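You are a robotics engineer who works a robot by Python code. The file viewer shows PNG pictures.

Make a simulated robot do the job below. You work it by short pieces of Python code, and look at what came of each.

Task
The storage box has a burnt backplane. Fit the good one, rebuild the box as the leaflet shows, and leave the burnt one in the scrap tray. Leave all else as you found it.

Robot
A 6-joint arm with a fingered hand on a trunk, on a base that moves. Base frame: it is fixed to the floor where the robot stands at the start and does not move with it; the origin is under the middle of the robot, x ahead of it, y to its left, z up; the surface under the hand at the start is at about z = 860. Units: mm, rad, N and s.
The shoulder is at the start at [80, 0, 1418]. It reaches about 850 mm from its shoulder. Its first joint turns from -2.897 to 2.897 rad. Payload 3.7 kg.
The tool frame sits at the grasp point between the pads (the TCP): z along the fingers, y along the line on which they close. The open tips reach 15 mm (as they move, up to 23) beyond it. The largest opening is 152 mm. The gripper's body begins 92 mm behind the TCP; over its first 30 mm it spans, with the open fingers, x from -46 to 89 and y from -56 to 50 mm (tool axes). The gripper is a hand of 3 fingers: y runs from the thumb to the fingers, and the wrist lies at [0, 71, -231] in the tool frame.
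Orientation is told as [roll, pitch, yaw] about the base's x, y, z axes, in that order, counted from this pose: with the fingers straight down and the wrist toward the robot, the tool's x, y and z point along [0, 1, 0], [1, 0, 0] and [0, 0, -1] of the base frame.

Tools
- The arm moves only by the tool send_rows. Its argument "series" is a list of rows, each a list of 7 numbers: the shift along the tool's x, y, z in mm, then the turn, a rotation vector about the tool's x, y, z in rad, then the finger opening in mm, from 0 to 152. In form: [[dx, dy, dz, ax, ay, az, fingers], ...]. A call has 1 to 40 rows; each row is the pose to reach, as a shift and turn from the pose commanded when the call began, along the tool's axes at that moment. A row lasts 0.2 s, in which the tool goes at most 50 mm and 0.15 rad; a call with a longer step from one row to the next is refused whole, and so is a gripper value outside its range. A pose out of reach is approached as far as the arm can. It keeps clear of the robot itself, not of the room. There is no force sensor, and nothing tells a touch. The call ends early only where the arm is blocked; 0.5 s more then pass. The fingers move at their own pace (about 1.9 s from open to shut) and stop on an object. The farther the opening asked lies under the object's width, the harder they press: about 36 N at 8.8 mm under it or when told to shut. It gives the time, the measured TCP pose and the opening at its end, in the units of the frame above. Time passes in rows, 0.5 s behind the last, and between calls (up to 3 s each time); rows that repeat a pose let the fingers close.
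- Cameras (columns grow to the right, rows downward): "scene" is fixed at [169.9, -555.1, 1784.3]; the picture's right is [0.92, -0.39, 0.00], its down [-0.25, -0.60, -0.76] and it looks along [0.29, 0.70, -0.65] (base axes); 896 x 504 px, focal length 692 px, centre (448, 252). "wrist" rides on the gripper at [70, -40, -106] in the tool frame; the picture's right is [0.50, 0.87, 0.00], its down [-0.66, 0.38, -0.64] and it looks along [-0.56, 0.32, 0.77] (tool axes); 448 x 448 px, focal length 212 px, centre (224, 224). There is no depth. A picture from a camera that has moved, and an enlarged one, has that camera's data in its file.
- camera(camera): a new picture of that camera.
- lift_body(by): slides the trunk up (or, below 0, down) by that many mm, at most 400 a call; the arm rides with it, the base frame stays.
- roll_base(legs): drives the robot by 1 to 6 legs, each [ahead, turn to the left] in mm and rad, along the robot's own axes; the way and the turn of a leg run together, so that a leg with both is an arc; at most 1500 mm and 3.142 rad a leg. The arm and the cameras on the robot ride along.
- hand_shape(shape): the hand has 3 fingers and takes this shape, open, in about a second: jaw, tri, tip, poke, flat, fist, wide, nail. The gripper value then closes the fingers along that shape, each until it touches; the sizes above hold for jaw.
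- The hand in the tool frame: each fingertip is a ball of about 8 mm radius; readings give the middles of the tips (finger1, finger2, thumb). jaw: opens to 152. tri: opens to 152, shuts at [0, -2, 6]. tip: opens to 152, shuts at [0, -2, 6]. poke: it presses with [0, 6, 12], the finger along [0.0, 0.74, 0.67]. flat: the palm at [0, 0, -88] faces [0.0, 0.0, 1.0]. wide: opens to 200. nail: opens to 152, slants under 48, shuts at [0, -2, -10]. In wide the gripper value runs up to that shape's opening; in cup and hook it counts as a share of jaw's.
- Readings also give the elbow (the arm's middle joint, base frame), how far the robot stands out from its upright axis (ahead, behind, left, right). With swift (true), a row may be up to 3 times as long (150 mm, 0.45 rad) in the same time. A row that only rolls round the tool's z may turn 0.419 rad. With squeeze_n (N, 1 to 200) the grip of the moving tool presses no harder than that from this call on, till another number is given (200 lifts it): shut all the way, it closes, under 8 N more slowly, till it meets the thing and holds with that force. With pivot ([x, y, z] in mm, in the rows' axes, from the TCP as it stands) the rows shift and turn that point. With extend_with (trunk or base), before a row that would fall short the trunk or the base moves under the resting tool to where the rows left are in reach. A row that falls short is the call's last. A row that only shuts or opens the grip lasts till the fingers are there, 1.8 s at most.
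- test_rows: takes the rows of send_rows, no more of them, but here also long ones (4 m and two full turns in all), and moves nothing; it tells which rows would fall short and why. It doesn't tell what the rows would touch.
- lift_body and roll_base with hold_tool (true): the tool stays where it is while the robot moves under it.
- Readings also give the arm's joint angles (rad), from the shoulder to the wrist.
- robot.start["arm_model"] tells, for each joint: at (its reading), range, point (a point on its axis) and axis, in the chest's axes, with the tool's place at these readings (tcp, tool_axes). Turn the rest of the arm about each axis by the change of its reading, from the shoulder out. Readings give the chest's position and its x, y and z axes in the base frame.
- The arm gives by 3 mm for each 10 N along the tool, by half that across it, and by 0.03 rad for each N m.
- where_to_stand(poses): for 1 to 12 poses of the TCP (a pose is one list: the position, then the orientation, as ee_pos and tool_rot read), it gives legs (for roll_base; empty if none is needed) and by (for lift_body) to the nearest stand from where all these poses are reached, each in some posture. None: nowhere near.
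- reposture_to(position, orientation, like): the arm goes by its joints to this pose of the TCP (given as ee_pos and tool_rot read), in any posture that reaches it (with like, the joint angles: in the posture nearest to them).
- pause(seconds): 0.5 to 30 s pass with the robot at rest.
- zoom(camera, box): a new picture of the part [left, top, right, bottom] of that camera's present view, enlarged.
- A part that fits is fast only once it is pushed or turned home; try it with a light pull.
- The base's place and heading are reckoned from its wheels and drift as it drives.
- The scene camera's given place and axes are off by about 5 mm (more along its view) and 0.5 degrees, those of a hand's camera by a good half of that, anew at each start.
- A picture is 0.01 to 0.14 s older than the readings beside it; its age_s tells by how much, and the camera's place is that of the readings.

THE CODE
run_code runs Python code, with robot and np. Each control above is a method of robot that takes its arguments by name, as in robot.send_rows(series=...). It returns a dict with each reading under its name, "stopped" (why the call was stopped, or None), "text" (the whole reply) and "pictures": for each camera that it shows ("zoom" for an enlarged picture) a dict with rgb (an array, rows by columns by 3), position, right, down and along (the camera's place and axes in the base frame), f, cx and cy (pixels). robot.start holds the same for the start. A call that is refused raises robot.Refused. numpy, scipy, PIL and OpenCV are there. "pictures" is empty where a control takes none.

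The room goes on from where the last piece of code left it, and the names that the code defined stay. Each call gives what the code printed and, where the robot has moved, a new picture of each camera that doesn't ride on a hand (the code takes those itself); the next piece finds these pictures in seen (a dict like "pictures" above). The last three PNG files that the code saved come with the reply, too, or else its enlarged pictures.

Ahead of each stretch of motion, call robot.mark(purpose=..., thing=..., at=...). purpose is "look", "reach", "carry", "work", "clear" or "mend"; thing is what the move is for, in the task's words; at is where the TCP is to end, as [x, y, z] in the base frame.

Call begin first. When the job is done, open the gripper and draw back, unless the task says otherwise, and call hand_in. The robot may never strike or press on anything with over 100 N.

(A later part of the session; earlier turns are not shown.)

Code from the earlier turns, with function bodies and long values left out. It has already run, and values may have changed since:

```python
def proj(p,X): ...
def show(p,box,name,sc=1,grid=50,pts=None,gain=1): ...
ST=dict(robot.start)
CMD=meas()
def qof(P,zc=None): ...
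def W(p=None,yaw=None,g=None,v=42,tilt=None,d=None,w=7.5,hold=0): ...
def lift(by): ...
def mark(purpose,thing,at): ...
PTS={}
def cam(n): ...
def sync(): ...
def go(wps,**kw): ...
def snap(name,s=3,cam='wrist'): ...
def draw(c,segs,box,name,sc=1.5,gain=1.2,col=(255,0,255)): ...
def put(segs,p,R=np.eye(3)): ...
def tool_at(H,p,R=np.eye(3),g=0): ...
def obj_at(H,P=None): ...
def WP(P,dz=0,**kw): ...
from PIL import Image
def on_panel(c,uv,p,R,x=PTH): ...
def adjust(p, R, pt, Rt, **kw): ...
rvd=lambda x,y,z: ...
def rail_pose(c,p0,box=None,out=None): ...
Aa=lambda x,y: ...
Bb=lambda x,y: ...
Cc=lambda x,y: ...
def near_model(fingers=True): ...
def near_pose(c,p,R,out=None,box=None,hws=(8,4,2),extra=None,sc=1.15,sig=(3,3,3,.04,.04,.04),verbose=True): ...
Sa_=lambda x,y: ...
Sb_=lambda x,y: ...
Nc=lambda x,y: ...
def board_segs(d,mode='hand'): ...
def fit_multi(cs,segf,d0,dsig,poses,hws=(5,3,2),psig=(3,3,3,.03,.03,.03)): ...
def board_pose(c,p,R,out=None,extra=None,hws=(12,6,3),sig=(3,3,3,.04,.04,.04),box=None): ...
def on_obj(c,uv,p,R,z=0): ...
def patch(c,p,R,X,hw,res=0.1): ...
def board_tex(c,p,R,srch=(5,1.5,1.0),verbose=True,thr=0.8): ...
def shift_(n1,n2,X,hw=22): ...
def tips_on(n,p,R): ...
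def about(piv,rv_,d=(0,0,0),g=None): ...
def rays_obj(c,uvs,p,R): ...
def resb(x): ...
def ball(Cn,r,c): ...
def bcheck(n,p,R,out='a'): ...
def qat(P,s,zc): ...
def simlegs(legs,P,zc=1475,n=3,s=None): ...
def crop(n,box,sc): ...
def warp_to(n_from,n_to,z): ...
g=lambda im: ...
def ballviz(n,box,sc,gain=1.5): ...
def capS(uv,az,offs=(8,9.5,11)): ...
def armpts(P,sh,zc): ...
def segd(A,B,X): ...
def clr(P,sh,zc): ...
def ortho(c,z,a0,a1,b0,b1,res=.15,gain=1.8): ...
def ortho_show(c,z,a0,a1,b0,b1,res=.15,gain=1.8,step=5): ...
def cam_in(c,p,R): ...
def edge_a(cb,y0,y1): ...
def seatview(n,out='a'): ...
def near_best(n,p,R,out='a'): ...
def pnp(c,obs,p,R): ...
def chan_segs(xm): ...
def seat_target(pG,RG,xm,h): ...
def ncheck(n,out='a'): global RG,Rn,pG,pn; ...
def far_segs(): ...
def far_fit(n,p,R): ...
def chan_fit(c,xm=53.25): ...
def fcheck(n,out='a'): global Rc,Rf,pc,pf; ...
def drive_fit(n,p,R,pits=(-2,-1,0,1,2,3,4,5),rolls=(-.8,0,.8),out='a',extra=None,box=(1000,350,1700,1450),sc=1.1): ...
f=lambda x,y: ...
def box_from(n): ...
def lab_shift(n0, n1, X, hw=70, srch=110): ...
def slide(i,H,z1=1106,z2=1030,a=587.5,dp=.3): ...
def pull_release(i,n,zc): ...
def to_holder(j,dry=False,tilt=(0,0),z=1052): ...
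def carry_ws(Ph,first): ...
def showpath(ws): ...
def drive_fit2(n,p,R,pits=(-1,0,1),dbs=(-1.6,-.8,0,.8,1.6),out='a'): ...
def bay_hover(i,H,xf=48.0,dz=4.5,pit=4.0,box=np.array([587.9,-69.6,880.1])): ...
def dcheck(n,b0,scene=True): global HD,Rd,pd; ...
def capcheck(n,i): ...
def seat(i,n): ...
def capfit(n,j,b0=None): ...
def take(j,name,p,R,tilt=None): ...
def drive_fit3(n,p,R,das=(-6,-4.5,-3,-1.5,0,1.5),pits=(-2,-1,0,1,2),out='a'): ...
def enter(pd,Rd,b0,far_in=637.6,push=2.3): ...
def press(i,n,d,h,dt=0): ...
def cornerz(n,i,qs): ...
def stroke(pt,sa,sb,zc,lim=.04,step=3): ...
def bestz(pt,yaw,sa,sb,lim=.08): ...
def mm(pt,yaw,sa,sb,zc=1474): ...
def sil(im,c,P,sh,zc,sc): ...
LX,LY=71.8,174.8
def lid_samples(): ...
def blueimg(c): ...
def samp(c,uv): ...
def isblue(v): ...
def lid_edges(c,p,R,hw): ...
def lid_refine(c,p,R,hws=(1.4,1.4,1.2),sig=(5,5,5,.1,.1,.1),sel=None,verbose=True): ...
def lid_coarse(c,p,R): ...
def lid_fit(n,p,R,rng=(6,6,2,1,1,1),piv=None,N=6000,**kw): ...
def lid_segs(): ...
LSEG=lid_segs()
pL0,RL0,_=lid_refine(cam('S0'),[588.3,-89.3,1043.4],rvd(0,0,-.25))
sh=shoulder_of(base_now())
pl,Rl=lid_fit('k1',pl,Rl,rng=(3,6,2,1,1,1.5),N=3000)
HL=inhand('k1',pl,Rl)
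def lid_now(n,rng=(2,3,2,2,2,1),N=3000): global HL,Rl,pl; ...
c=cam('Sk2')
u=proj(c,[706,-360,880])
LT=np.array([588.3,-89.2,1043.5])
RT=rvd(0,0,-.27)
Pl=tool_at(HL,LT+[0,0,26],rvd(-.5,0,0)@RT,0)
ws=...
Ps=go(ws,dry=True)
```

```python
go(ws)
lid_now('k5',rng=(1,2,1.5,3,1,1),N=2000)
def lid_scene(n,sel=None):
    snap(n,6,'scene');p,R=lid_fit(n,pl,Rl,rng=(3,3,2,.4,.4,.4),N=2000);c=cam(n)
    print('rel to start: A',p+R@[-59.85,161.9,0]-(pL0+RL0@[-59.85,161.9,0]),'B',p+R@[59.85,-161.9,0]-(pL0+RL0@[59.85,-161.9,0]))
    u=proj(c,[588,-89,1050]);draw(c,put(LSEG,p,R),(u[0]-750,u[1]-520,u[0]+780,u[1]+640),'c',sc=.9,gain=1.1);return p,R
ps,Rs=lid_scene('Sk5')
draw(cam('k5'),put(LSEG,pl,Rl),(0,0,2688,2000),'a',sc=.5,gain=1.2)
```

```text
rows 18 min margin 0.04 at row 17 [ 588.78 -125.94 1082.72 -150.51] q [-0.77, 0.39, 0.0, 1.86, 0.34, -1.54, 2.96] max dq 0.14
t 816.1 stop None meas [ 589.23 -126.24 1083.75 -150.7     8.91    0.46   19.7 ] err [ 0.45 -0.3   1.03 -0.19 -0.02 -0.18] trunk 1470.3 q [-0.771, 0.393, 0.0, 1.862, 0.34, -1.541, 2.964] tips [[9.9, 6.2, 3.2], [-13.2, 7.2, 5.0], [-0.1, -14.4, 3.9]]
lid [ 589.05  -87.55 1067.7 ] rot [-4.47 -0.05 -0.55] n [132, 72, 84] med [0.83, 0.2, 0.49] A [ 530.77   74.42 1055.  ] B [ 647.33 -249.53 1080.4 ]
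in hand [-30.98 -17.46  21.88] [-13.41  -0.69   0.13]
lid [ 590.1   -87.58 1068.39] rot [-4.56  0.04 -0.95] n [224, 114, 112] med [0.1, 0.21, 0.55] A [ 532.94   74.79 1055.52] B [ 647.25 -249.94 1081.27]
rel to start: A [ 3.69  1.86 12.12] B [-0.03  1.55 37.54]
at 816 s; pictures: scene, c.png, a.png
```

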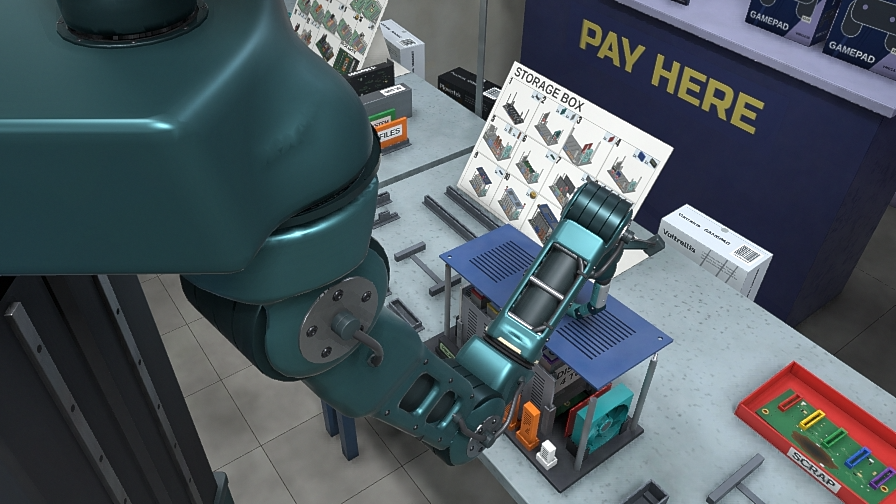

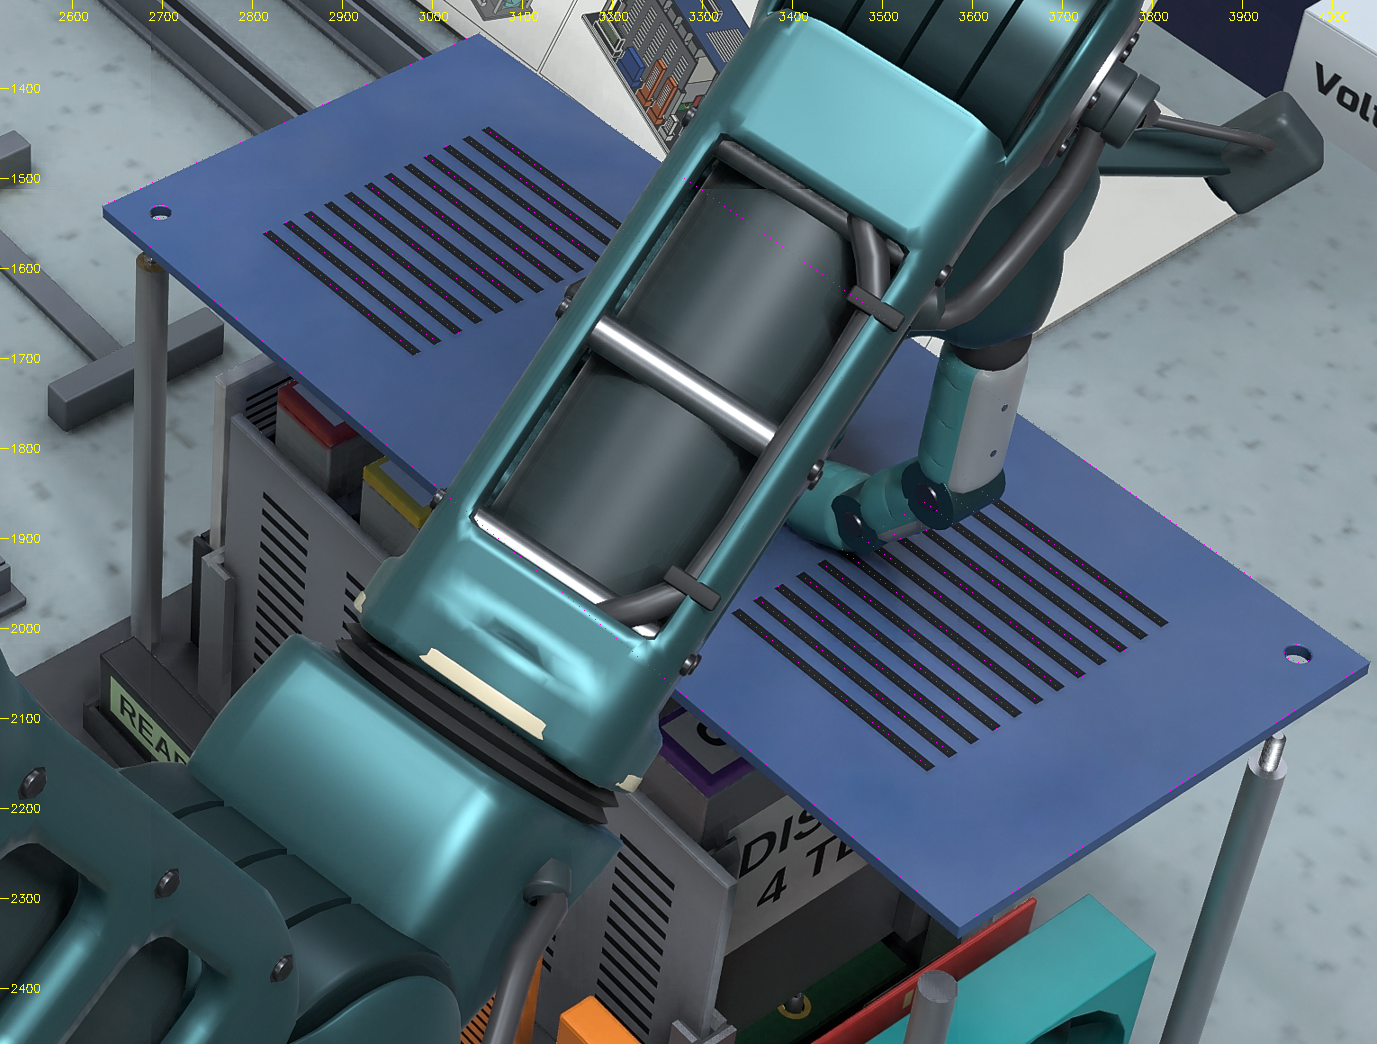

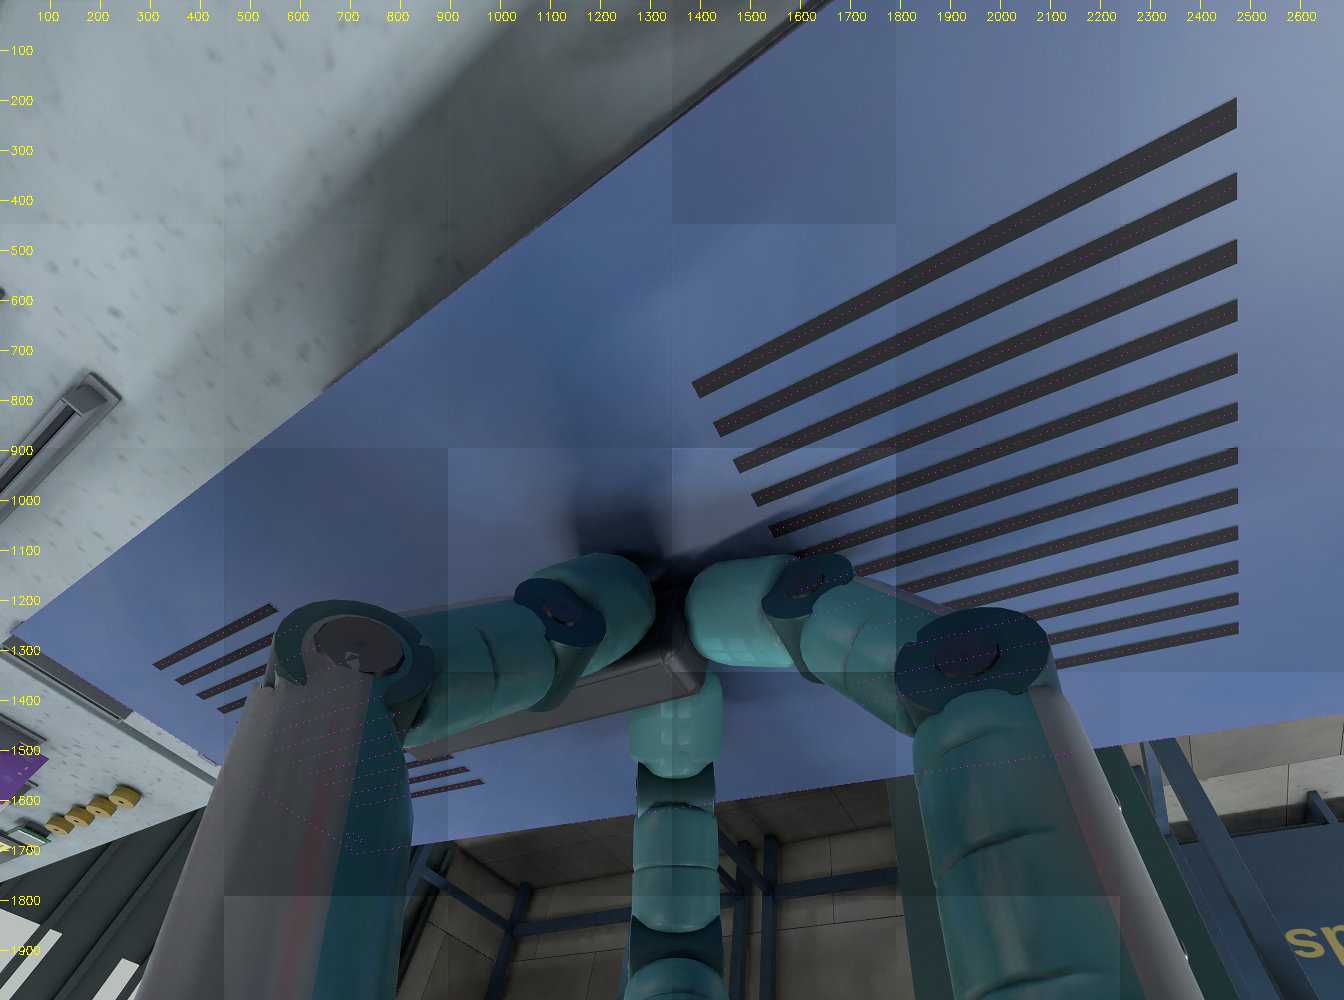

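```python
hA=np.array([-59.85,161.9,0]);hB=-hA
SA=pL0+RL0@hA;SB=pL0+RL0@hB;print(SA,SB,PTS['n_A'],PTS['n_B'])
def holes(n,p,R):
    c=cam(n);ims=[]
    for h in (hA,hB):
        u=proj(c,p+R@h);draw(c,put(LSEG[-16:],p,R),(u[0]-70,u[1]-55,u[0]+70,u[1]+85),'tmp',sc=5,gain=1.2);ims.append(np.array(Image.open('tmp.png'))[:695,:695])
    Image.fromarray(np.hstack(ims)).save('b.png')
A=ps+Rs@hA;d=SA-A;d[2]=0
Pn=about(A,(0,0,.62),d=d+[0,.2,0]);print(Pn-CMD)
go([WP(Pn,v=1.6,w=.3,hold=1)],smooth=.8)
pl,Rl=ps+d,Rs
snap('Sk6',6,'scene');ps,Rs=lid_fit('Sk6',ps+[-1.8,-1.6,-2],rvd(0,0,.6)@Rs,rng=(3,3,5,2.5,.6,.6),N=5000);print(ps+Rs@hA-SA,ps+Rs@hB-SB)
c=cam('Sk6');u=proj(c,[588,-89,1050]);draw(c,put(LSEG,ps,Rs),(u[0]-750,u[1]-520,u[0]+780,u[1]+640),'c',sc=.9,gain=1.1);holes('Sk6',ps,Rs)
```

```text
[ 529.25   72.93 1043.4 ] [ 647.28 -251.48 1043.73] [ 529.02   73.06 1058.29] [ 647.46 -251.2  1058.35]
[-1.52 -1.04  0.    0.63 -0.01  0.1   0.  ]
rows 4 min margin 0.04 at row 0 [ 588.36 -126.23 1082.72 -150.34] q [-0.77, 0.39, 0.0, 1.86, 0.34, -1.54, 2.96] max dq 0.00
t 817.4 stop None meas [ 587.36 -126.9  1083.25 -150.26    8.65    0.58   19.9 ] err [ 0.1   0.09  0.52 -0.38 -0.27 -0.16] trunk 1470.3 q [-0.771, 0.391, 0.0, 1.866, 0.342, -1.548, 2.957] tips [[9.9, 6.2, 3.2], [-13.2, 7.2, 5.0], [-0.1, -14.4, 3.9]]
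lid [ 588.05  -88.   1068.33] rot [-4.47 -0.18 -0.53] n [224, 114, 114] med [0.13, 0.23, 0.55] A [ 529.71   73.94 1055.51] B [ 646.39 -249.95 1081.14]
[ 0.46  1.01 12.11] [-0.9   1.54 37.41]
at 817 s; pictures: scene, c.png, tmp.png, b.png
```

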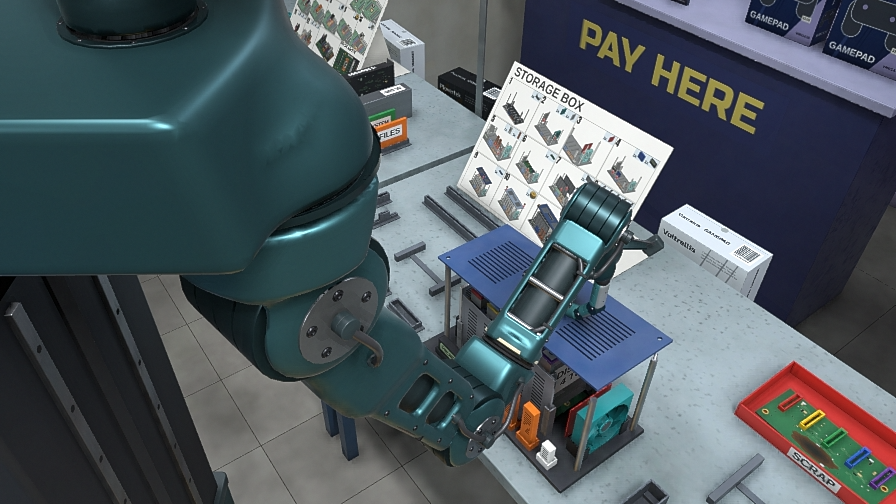

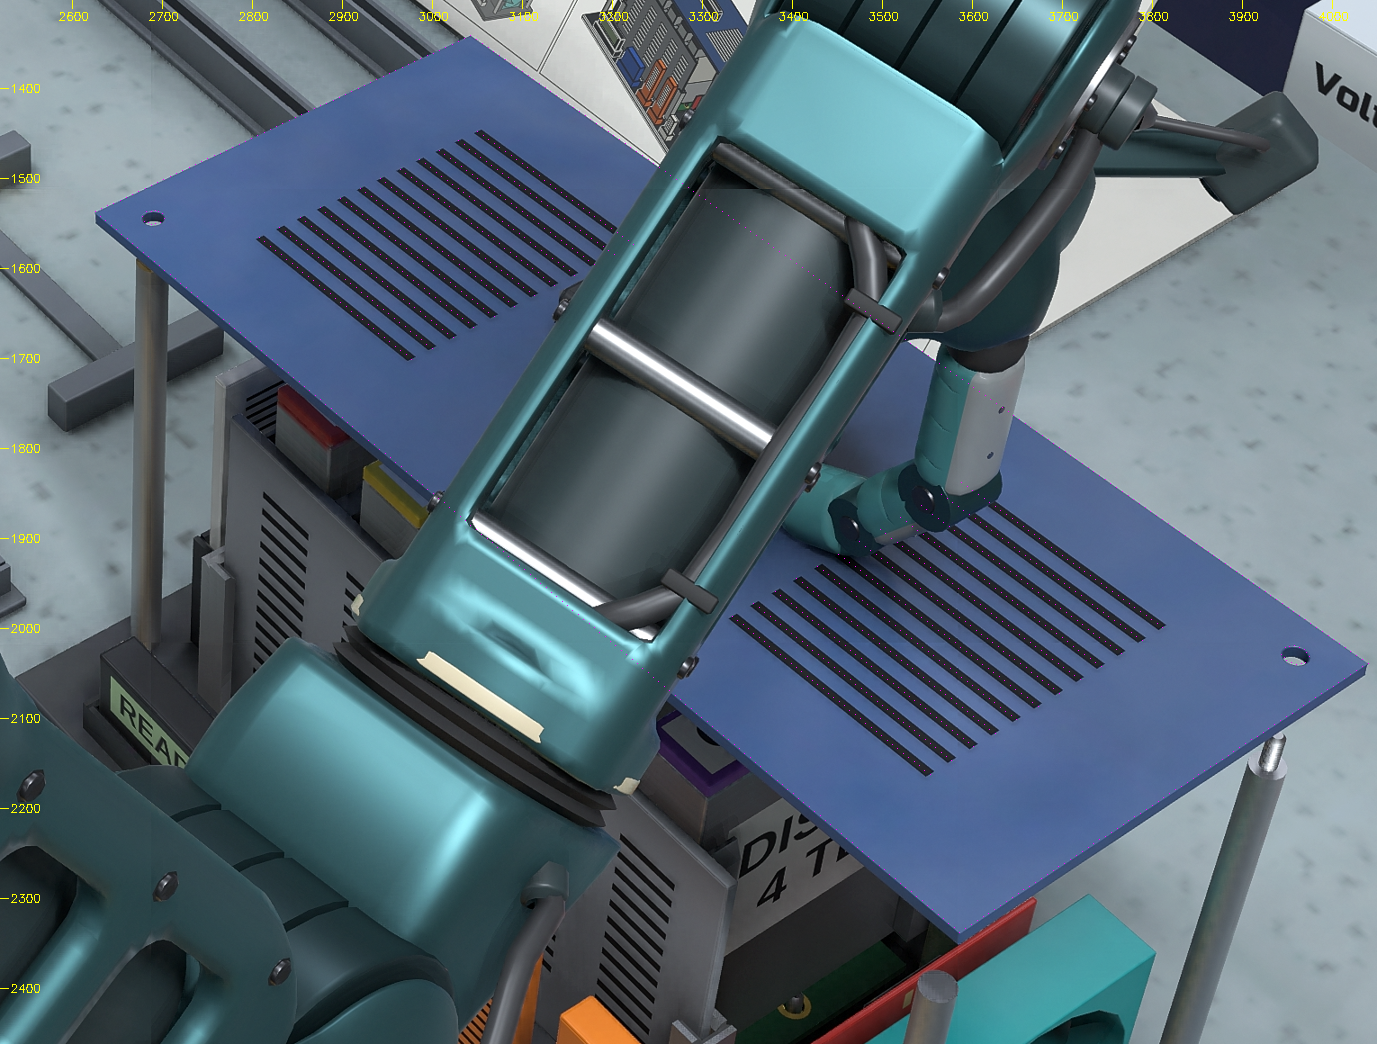

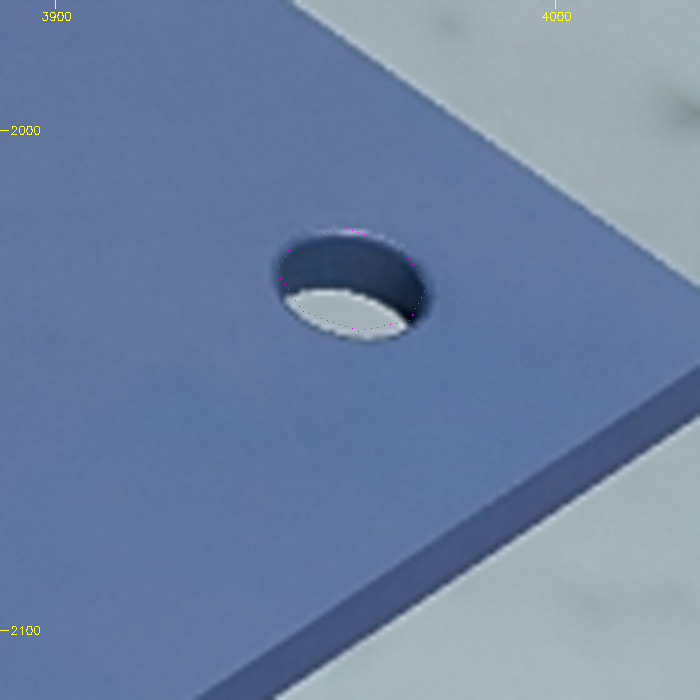

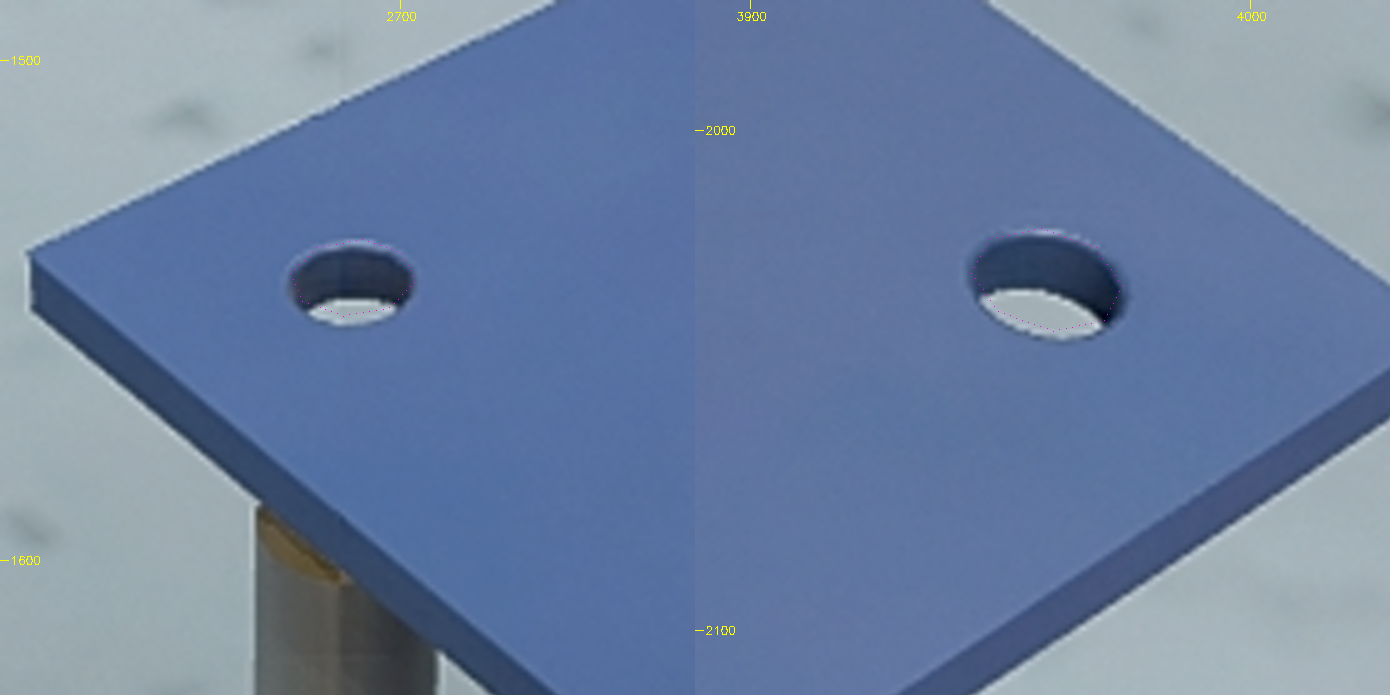

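```python
def lid_track(n,p,R,rng=(2,2,5,2.5,.6,.6)):
    global ps,Rs
    snap(n,6,'scene');ps,Rs=lid_fit(n,p,R,rng=rng,N=5000);print('A off',ps+Rs@hA-SA,'B off',ps+Rs@hB-SB)
    c=cam(n);u=proj(c,[588,-89,1050]);holes(n,ps,Rs);draw(c,put(LSEG,ps,Rs),(u[0]-750,u[1]-520,u[0]+780,u[1]+640),'c',sc=.9,gain=1.1)
A=ps+Rs@hA;d=SA-A;d[2]=0
Pn=about(A,(0,0,.25),d=d+[0,-.1,0]);print(Pn-CMD)
go([WP(Pn,v=1.,w=.3),WP(Pn,-5,v=2)],smooth=.6)
lid_track('Sk7',ps+[0,-1,-5],Rs)
```

```text
[ 0.42 -0.86  0.    0.25 -0.    0.04  0.  ]
rows 5 min margin 0.05 at row 0 [ 587.5  -127.48 1082.72 -149.74] q [-0.77, 0.39, 0.0, 1.86, 0.35, -1.55, 2.95] max dq 0.00
t 818.9 stop None meas [ 588.19 -127.63 1077.72 -149.66    8.87    0.71   19.9 ] err [ 0.52  0.21 -0.   -0.03 -0.05 -0.06] trunk 1470.3 q [-0.764, 0.386, 0.0, 1.85, 0.356, -1.532, 2.939] tips [[9.9, 6.2, 3.2], [-13.2, 7.2, 5.0], [-0.1, -14.4, 3.9]]
lid [ 588.    -88.84 1062.79] rot [-4.18 -0.1  -0.  ] n [227, 117, 114] med [0.11, 0.23, 0.56] A [ 528.17   72.63 1050.88] B [ 647.84 -250.31 1074.7 ]
A off [-1.09 -0.3   7.48] B off [ 0.56  1.18 30.97]
at 819 s; pictures: scene, tmp.png, b.png, c.png
```

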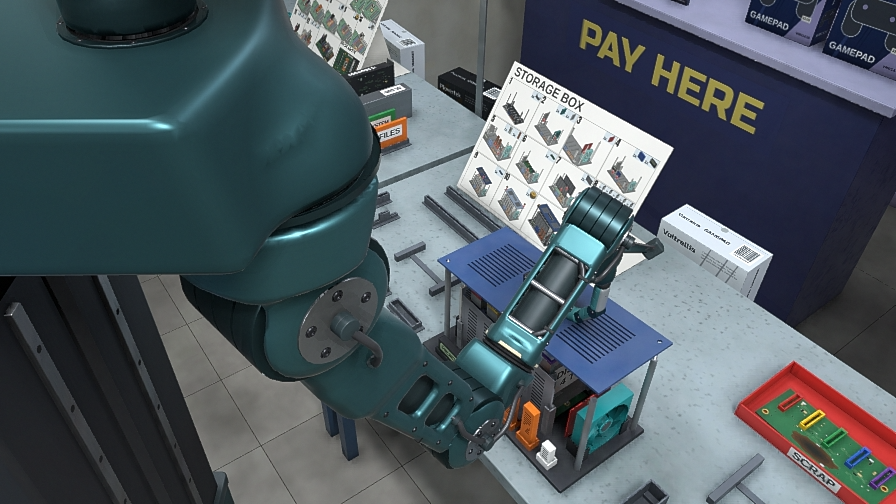

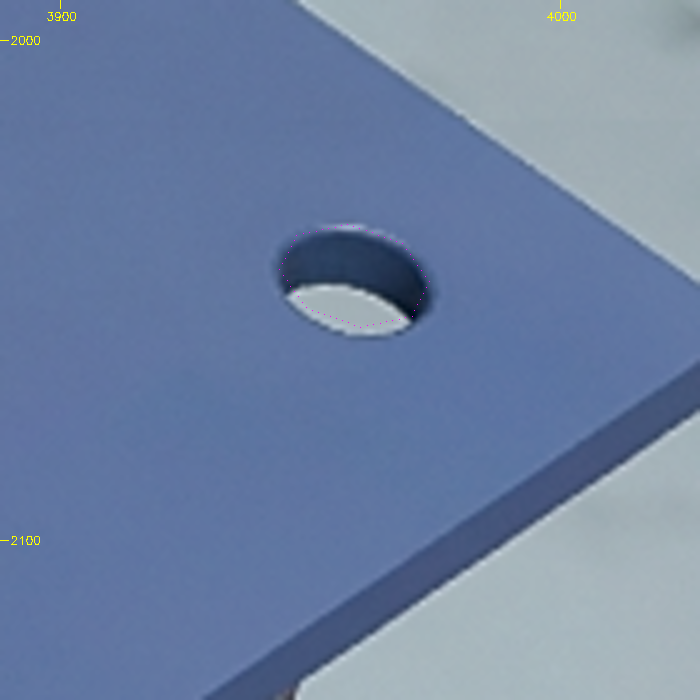

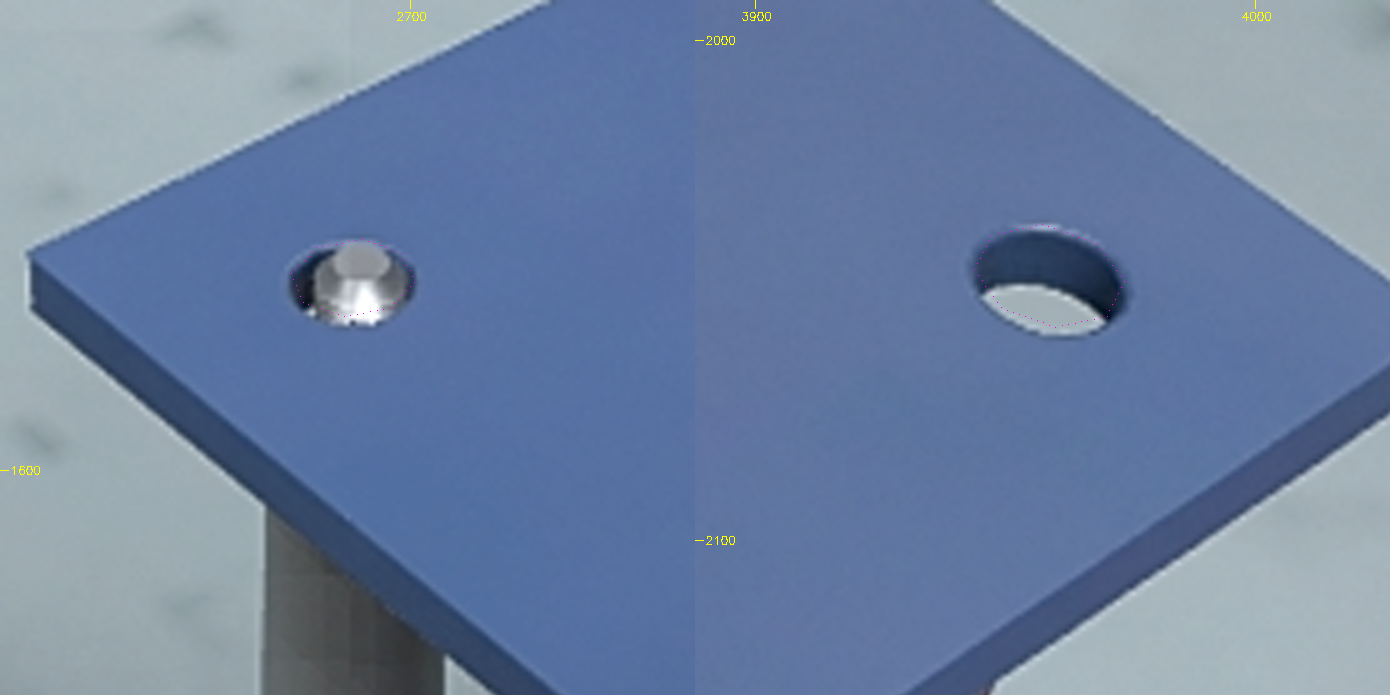

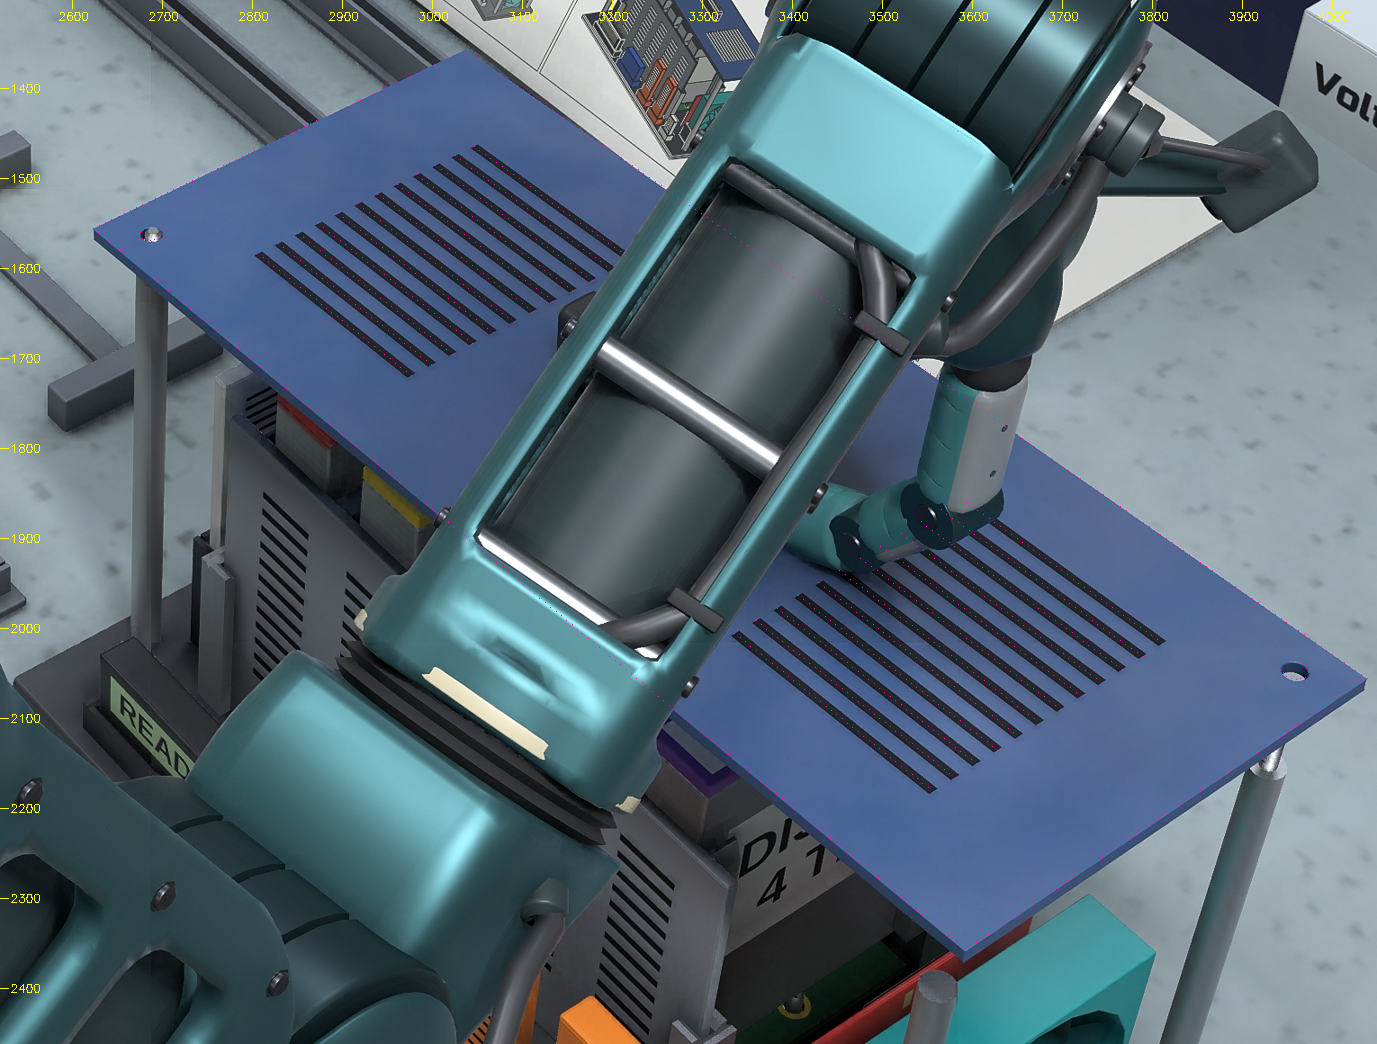

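```python
Pn=about(ps,(0,0,-.2),d=[.15,-.7,-13.]);print(Pn-CMD)
go([WP(Pn,v=2.6,w=.3)],smooth=.8)
lid_track('Sk8',ps+[0,-.5,-12.5],rvd(1.7,0,-.2)@Rs,rng=(2,2,3,1.5,.6,.6))
```

```text
[  0.01  -0.7  -13.    -0.2    0.    -0.03   0.  ]
rows 6 min margin 0.06 at row 0 [ 587.68 -127.92 1076.22 -149.66] q [-0.77, 0.38, 0.0, 1.85, 0.36, -1.53, 2.94] max dq 0.01
t 820.6 stop None meas [ 586.29 -129.16 1064.55 -149.67    8.97    0.85   20.  ] err [-1.4  -0.62 -0.17  0.17  0.04  0.11] trunk 1470.3 q [-0.761, 0.363, 0.0, 1.829, 0.361, -1.494, 2.923] tips [[9.9, 6.2, 3.2], [-13.2, 7.2, 5.0], [-0.1, -14.4, 3.9]]
lid [ 587.19  -89.78 1050.77] rot [-2.5   0.03 -0.31] n [227, 120, 105] med [0.12, 0.21, 0.51] A [ 528.21   72.29 1043.74] B [ 646.17 -251.85 1057.81]
A off [-1.04 -0.64  0.33] B off [-1.12 -0.36 14.08]
at 821 s; pictures: scene, tmp.png, b.png, c.png
```

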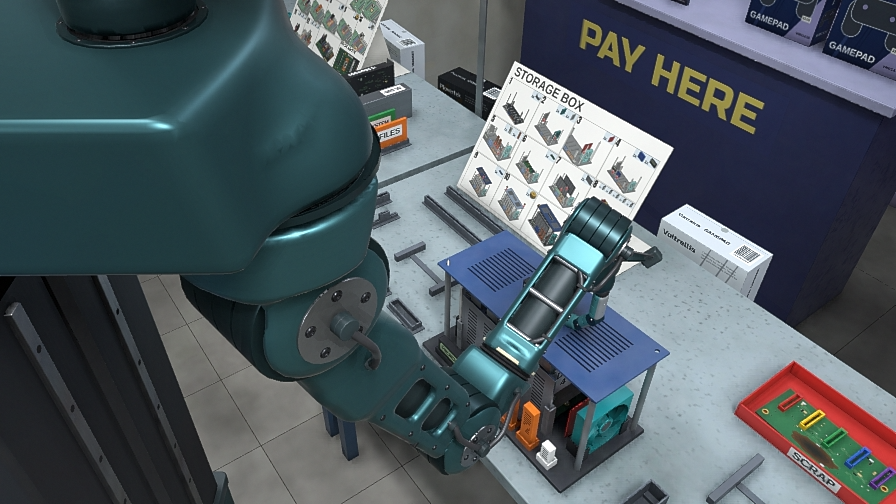

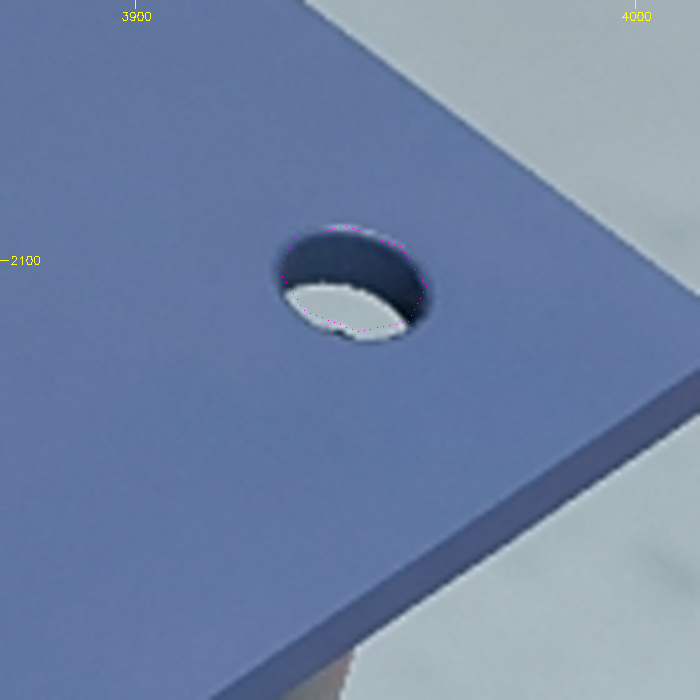

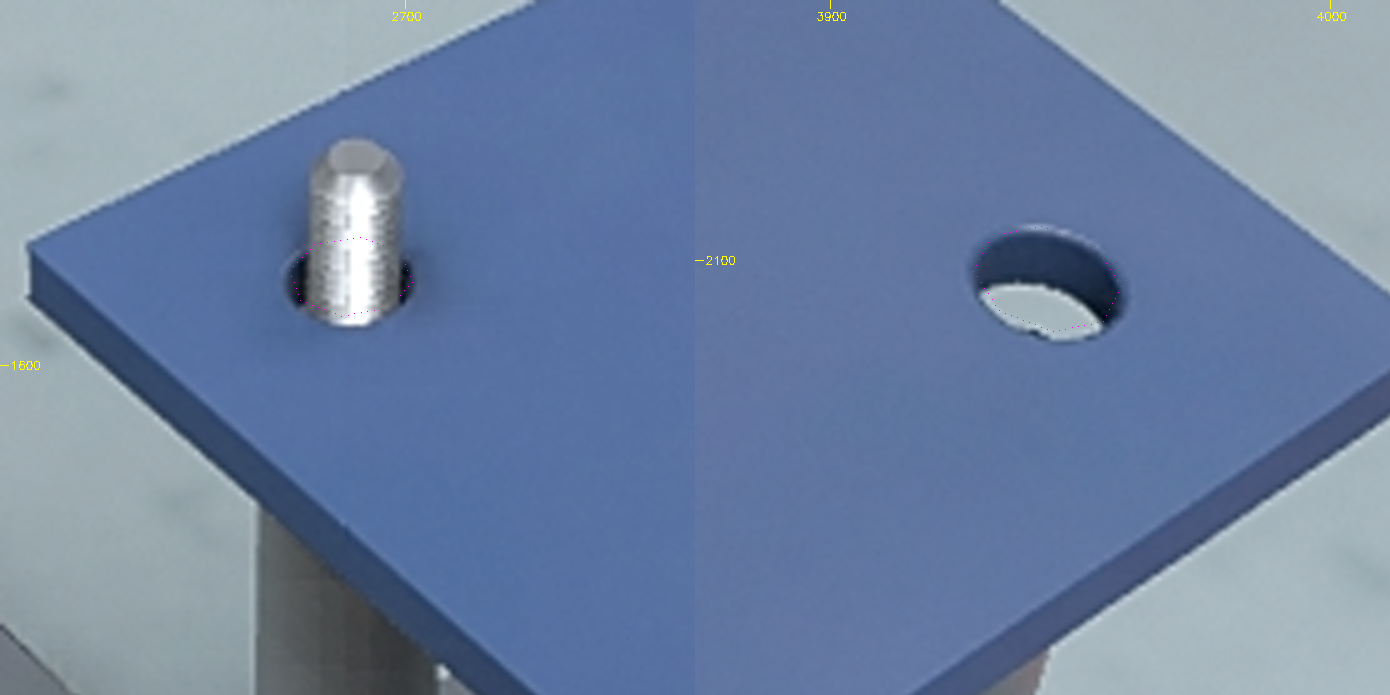

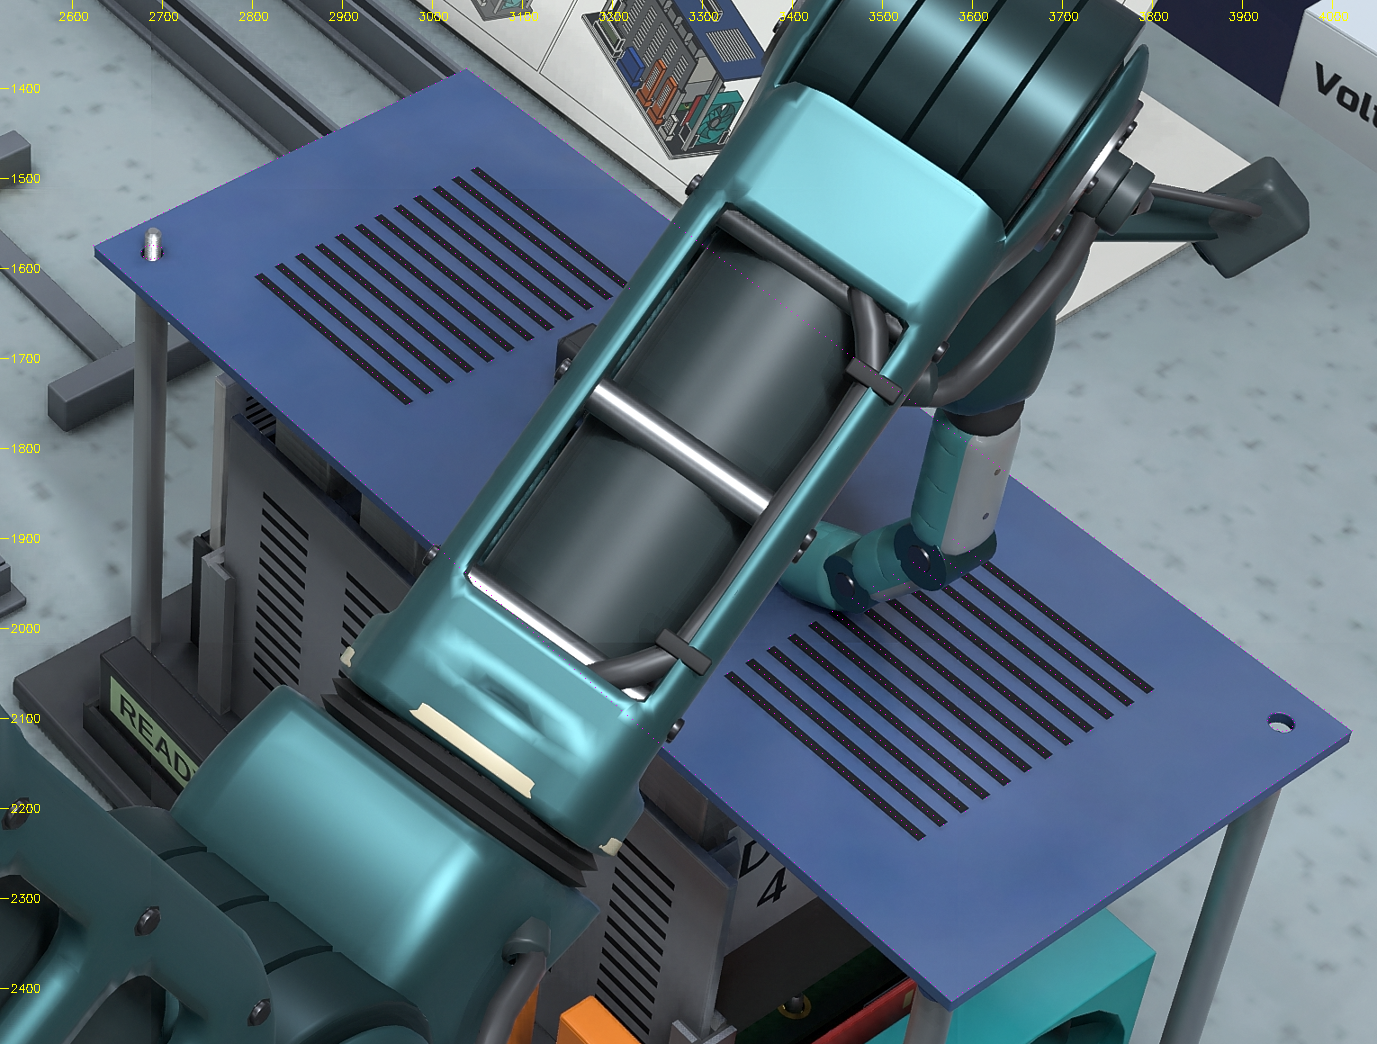

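```python
P1=CMD.copy();P1[:3]+=[1.1,.2,-.3];P2=P1.copy();P2[:3]+=[0,-.4,-8.6]
go([WP(P1,v=.9),WP(P2,v=1.8)],smooth=.6)
lid_track('Sk9',np.array([588.2,-89.3,1044]),rvd(0,0,-.3),rng=(2,2,4,1.5,.6,.6))
```

```text
rows 7 min margin 0.08 at row 0 [ 588.26 -128.44 1064.57 -149.84] q [-0.76, 0.37, 0.0, 1.82, 0.36, -1.49, 2.93] max dq 0.01
t 822.5 stop None meas [ 588.71 -128.81 1062.54 -149.55    9.23    0.25   19.7 ] err [-0.08 -0.07  6.72  0.29  0.31 -0.49] trunk 1470.5 q [-0.759, 0.363, 0.0, 1.813, 0.367, -1.471, 2.913] tips [[9.9, 6.2, 3.2], [-13.2, 7.2, 5.0], [-0.1, -14.4, 3.9]]
lid [ 589.18  -89.15 1049.8 ] rot [-1.41 -2.05  0.26] n [227, 123, 105] med [0.09, 0.2, 0.46] A [ 528.71   72.4  1043.66] B [ 649.64 -250.7  1055.94]
A off [-0.55 -0.52  0.25] B off [ 2.36  0.78 12.21]
at 822 s; pictures: scene, tmp.png, b.png, c.png
```

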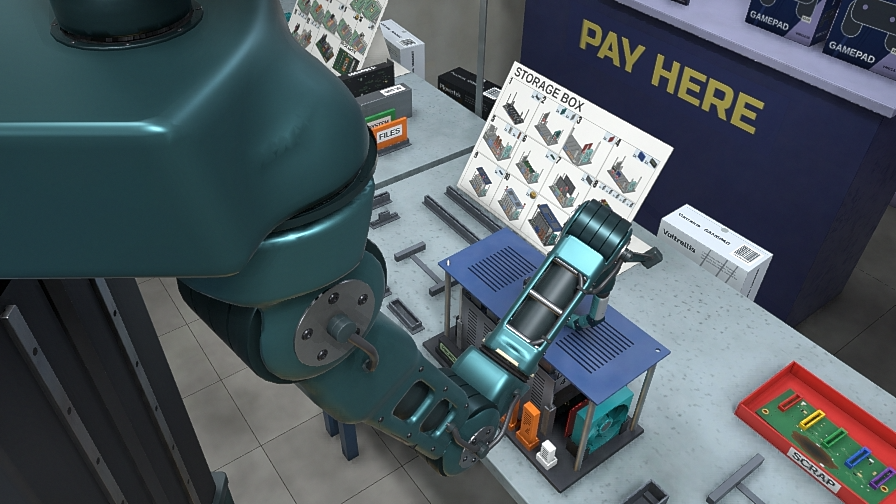

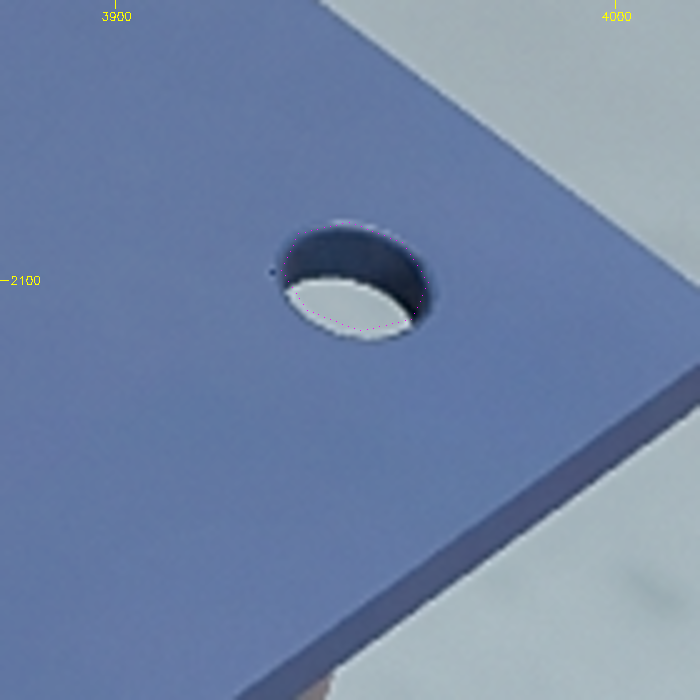

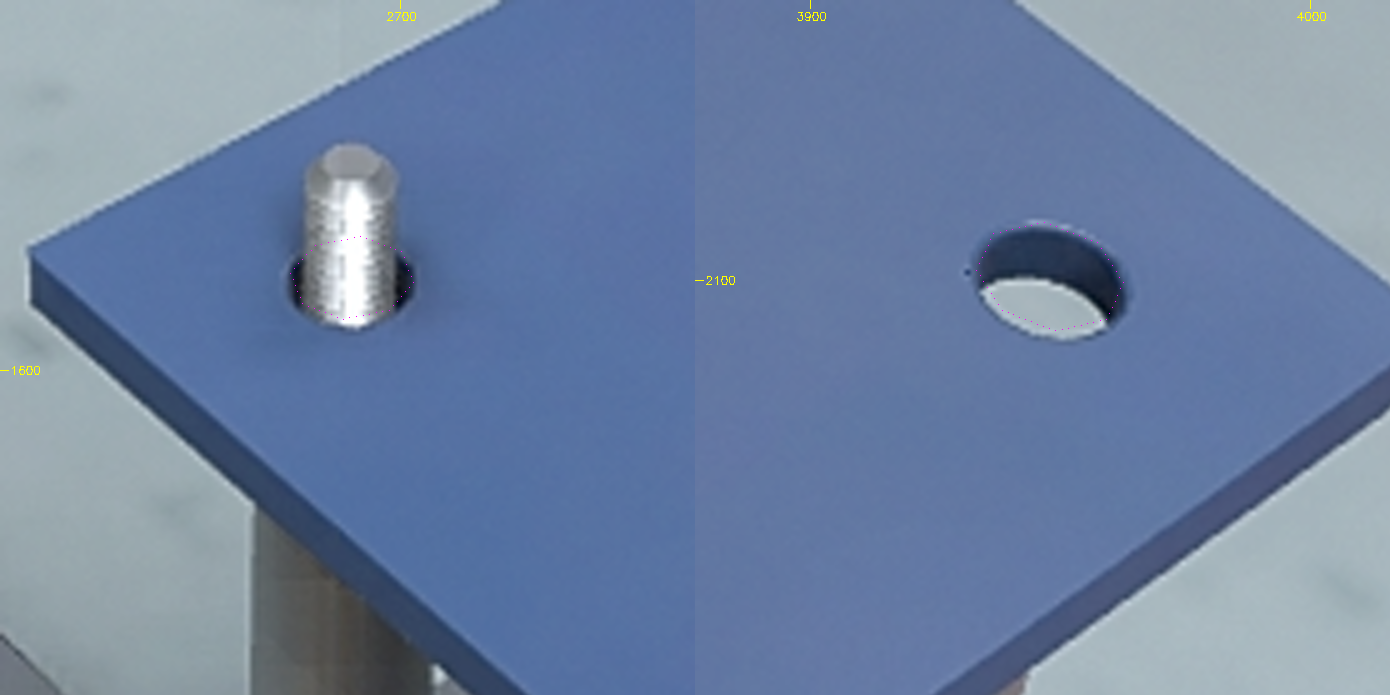

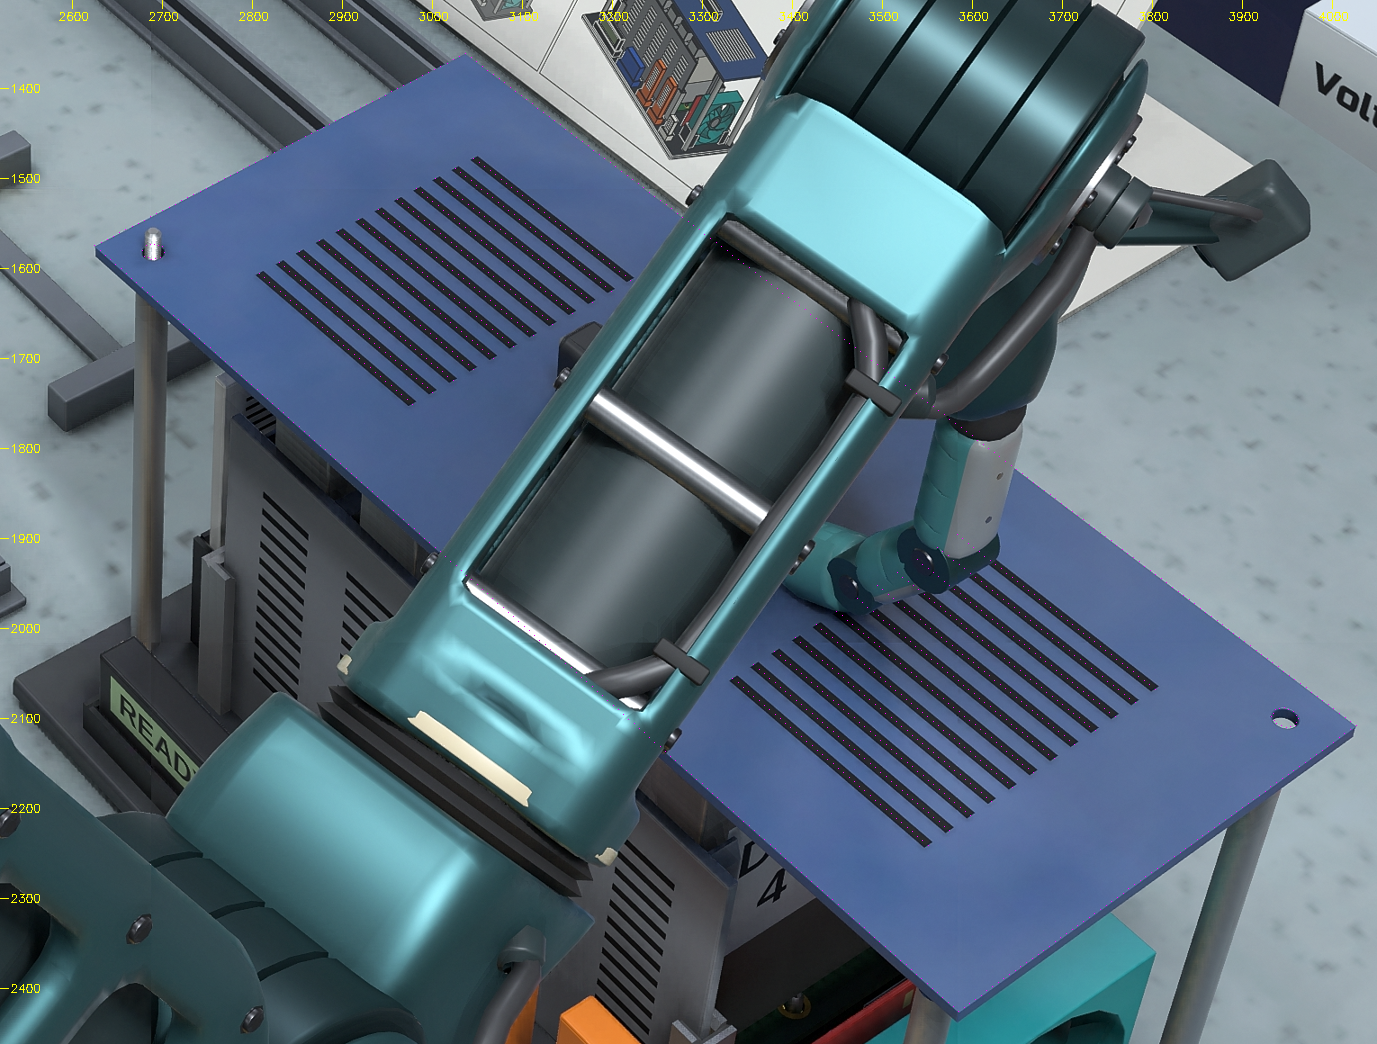

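```python
mark('mend','lid',[587.3,-129,1056])
P1=CMD.copy();P1[:3]+=[0,0,5.6];P2=P1.copy();P2[:3]+=[-1.5,-.3,-.3];P3=P2.copy();P3[:3]+=[0,0,-2]
go([WP(P1,v=2.8),WP(P2,v=.5),WP(P3,v=1.2)],smooth=.6)
lid_track('Sk10',np.array([588.2,-89.3,1048]),rvd(-1.5,0,-.3),rng=(2,2,4,1.5,1.5,.6))
```

```text
rows 8 min margin 0.08 at row 4 [ 587.68 -128.96 1061.2  -149.84] q [-0.76, 0.36, 0.0, 1.81, 0.36, -1.48, 2.92] max dq 0.01
t 824.6 stop None meas [ 587.31 -129.36 1058.27 -149.61    9.09    0.91   19.8 ] err [ 0.02 -0.31 -0.86  0.22  0.16  0.16] trunk 1470.3 q [-0.759, 0.356, 0.0, 1.815, 0.365, -1.475, 2.915] tips [[9.8, 6.4, 4.7], [-13.2, 7.2, 5.0], [-0.1, -14.4, 3.9]]
lid [ 587.57  -89.64 1045.73] rot [-0.69 -0.25 -0.18] n [227, 122, 105] med [0.12, 0.18, 0.53] A [ 528.22   72.43 1043.52] B [ 646.91 -251.71 1047.94]
A off [-1.03 -0.5   0.12] B off [-0.37 -0.23  4.21]
at 825 s; pictures: scene, tmp.png, b.png, c.png
```

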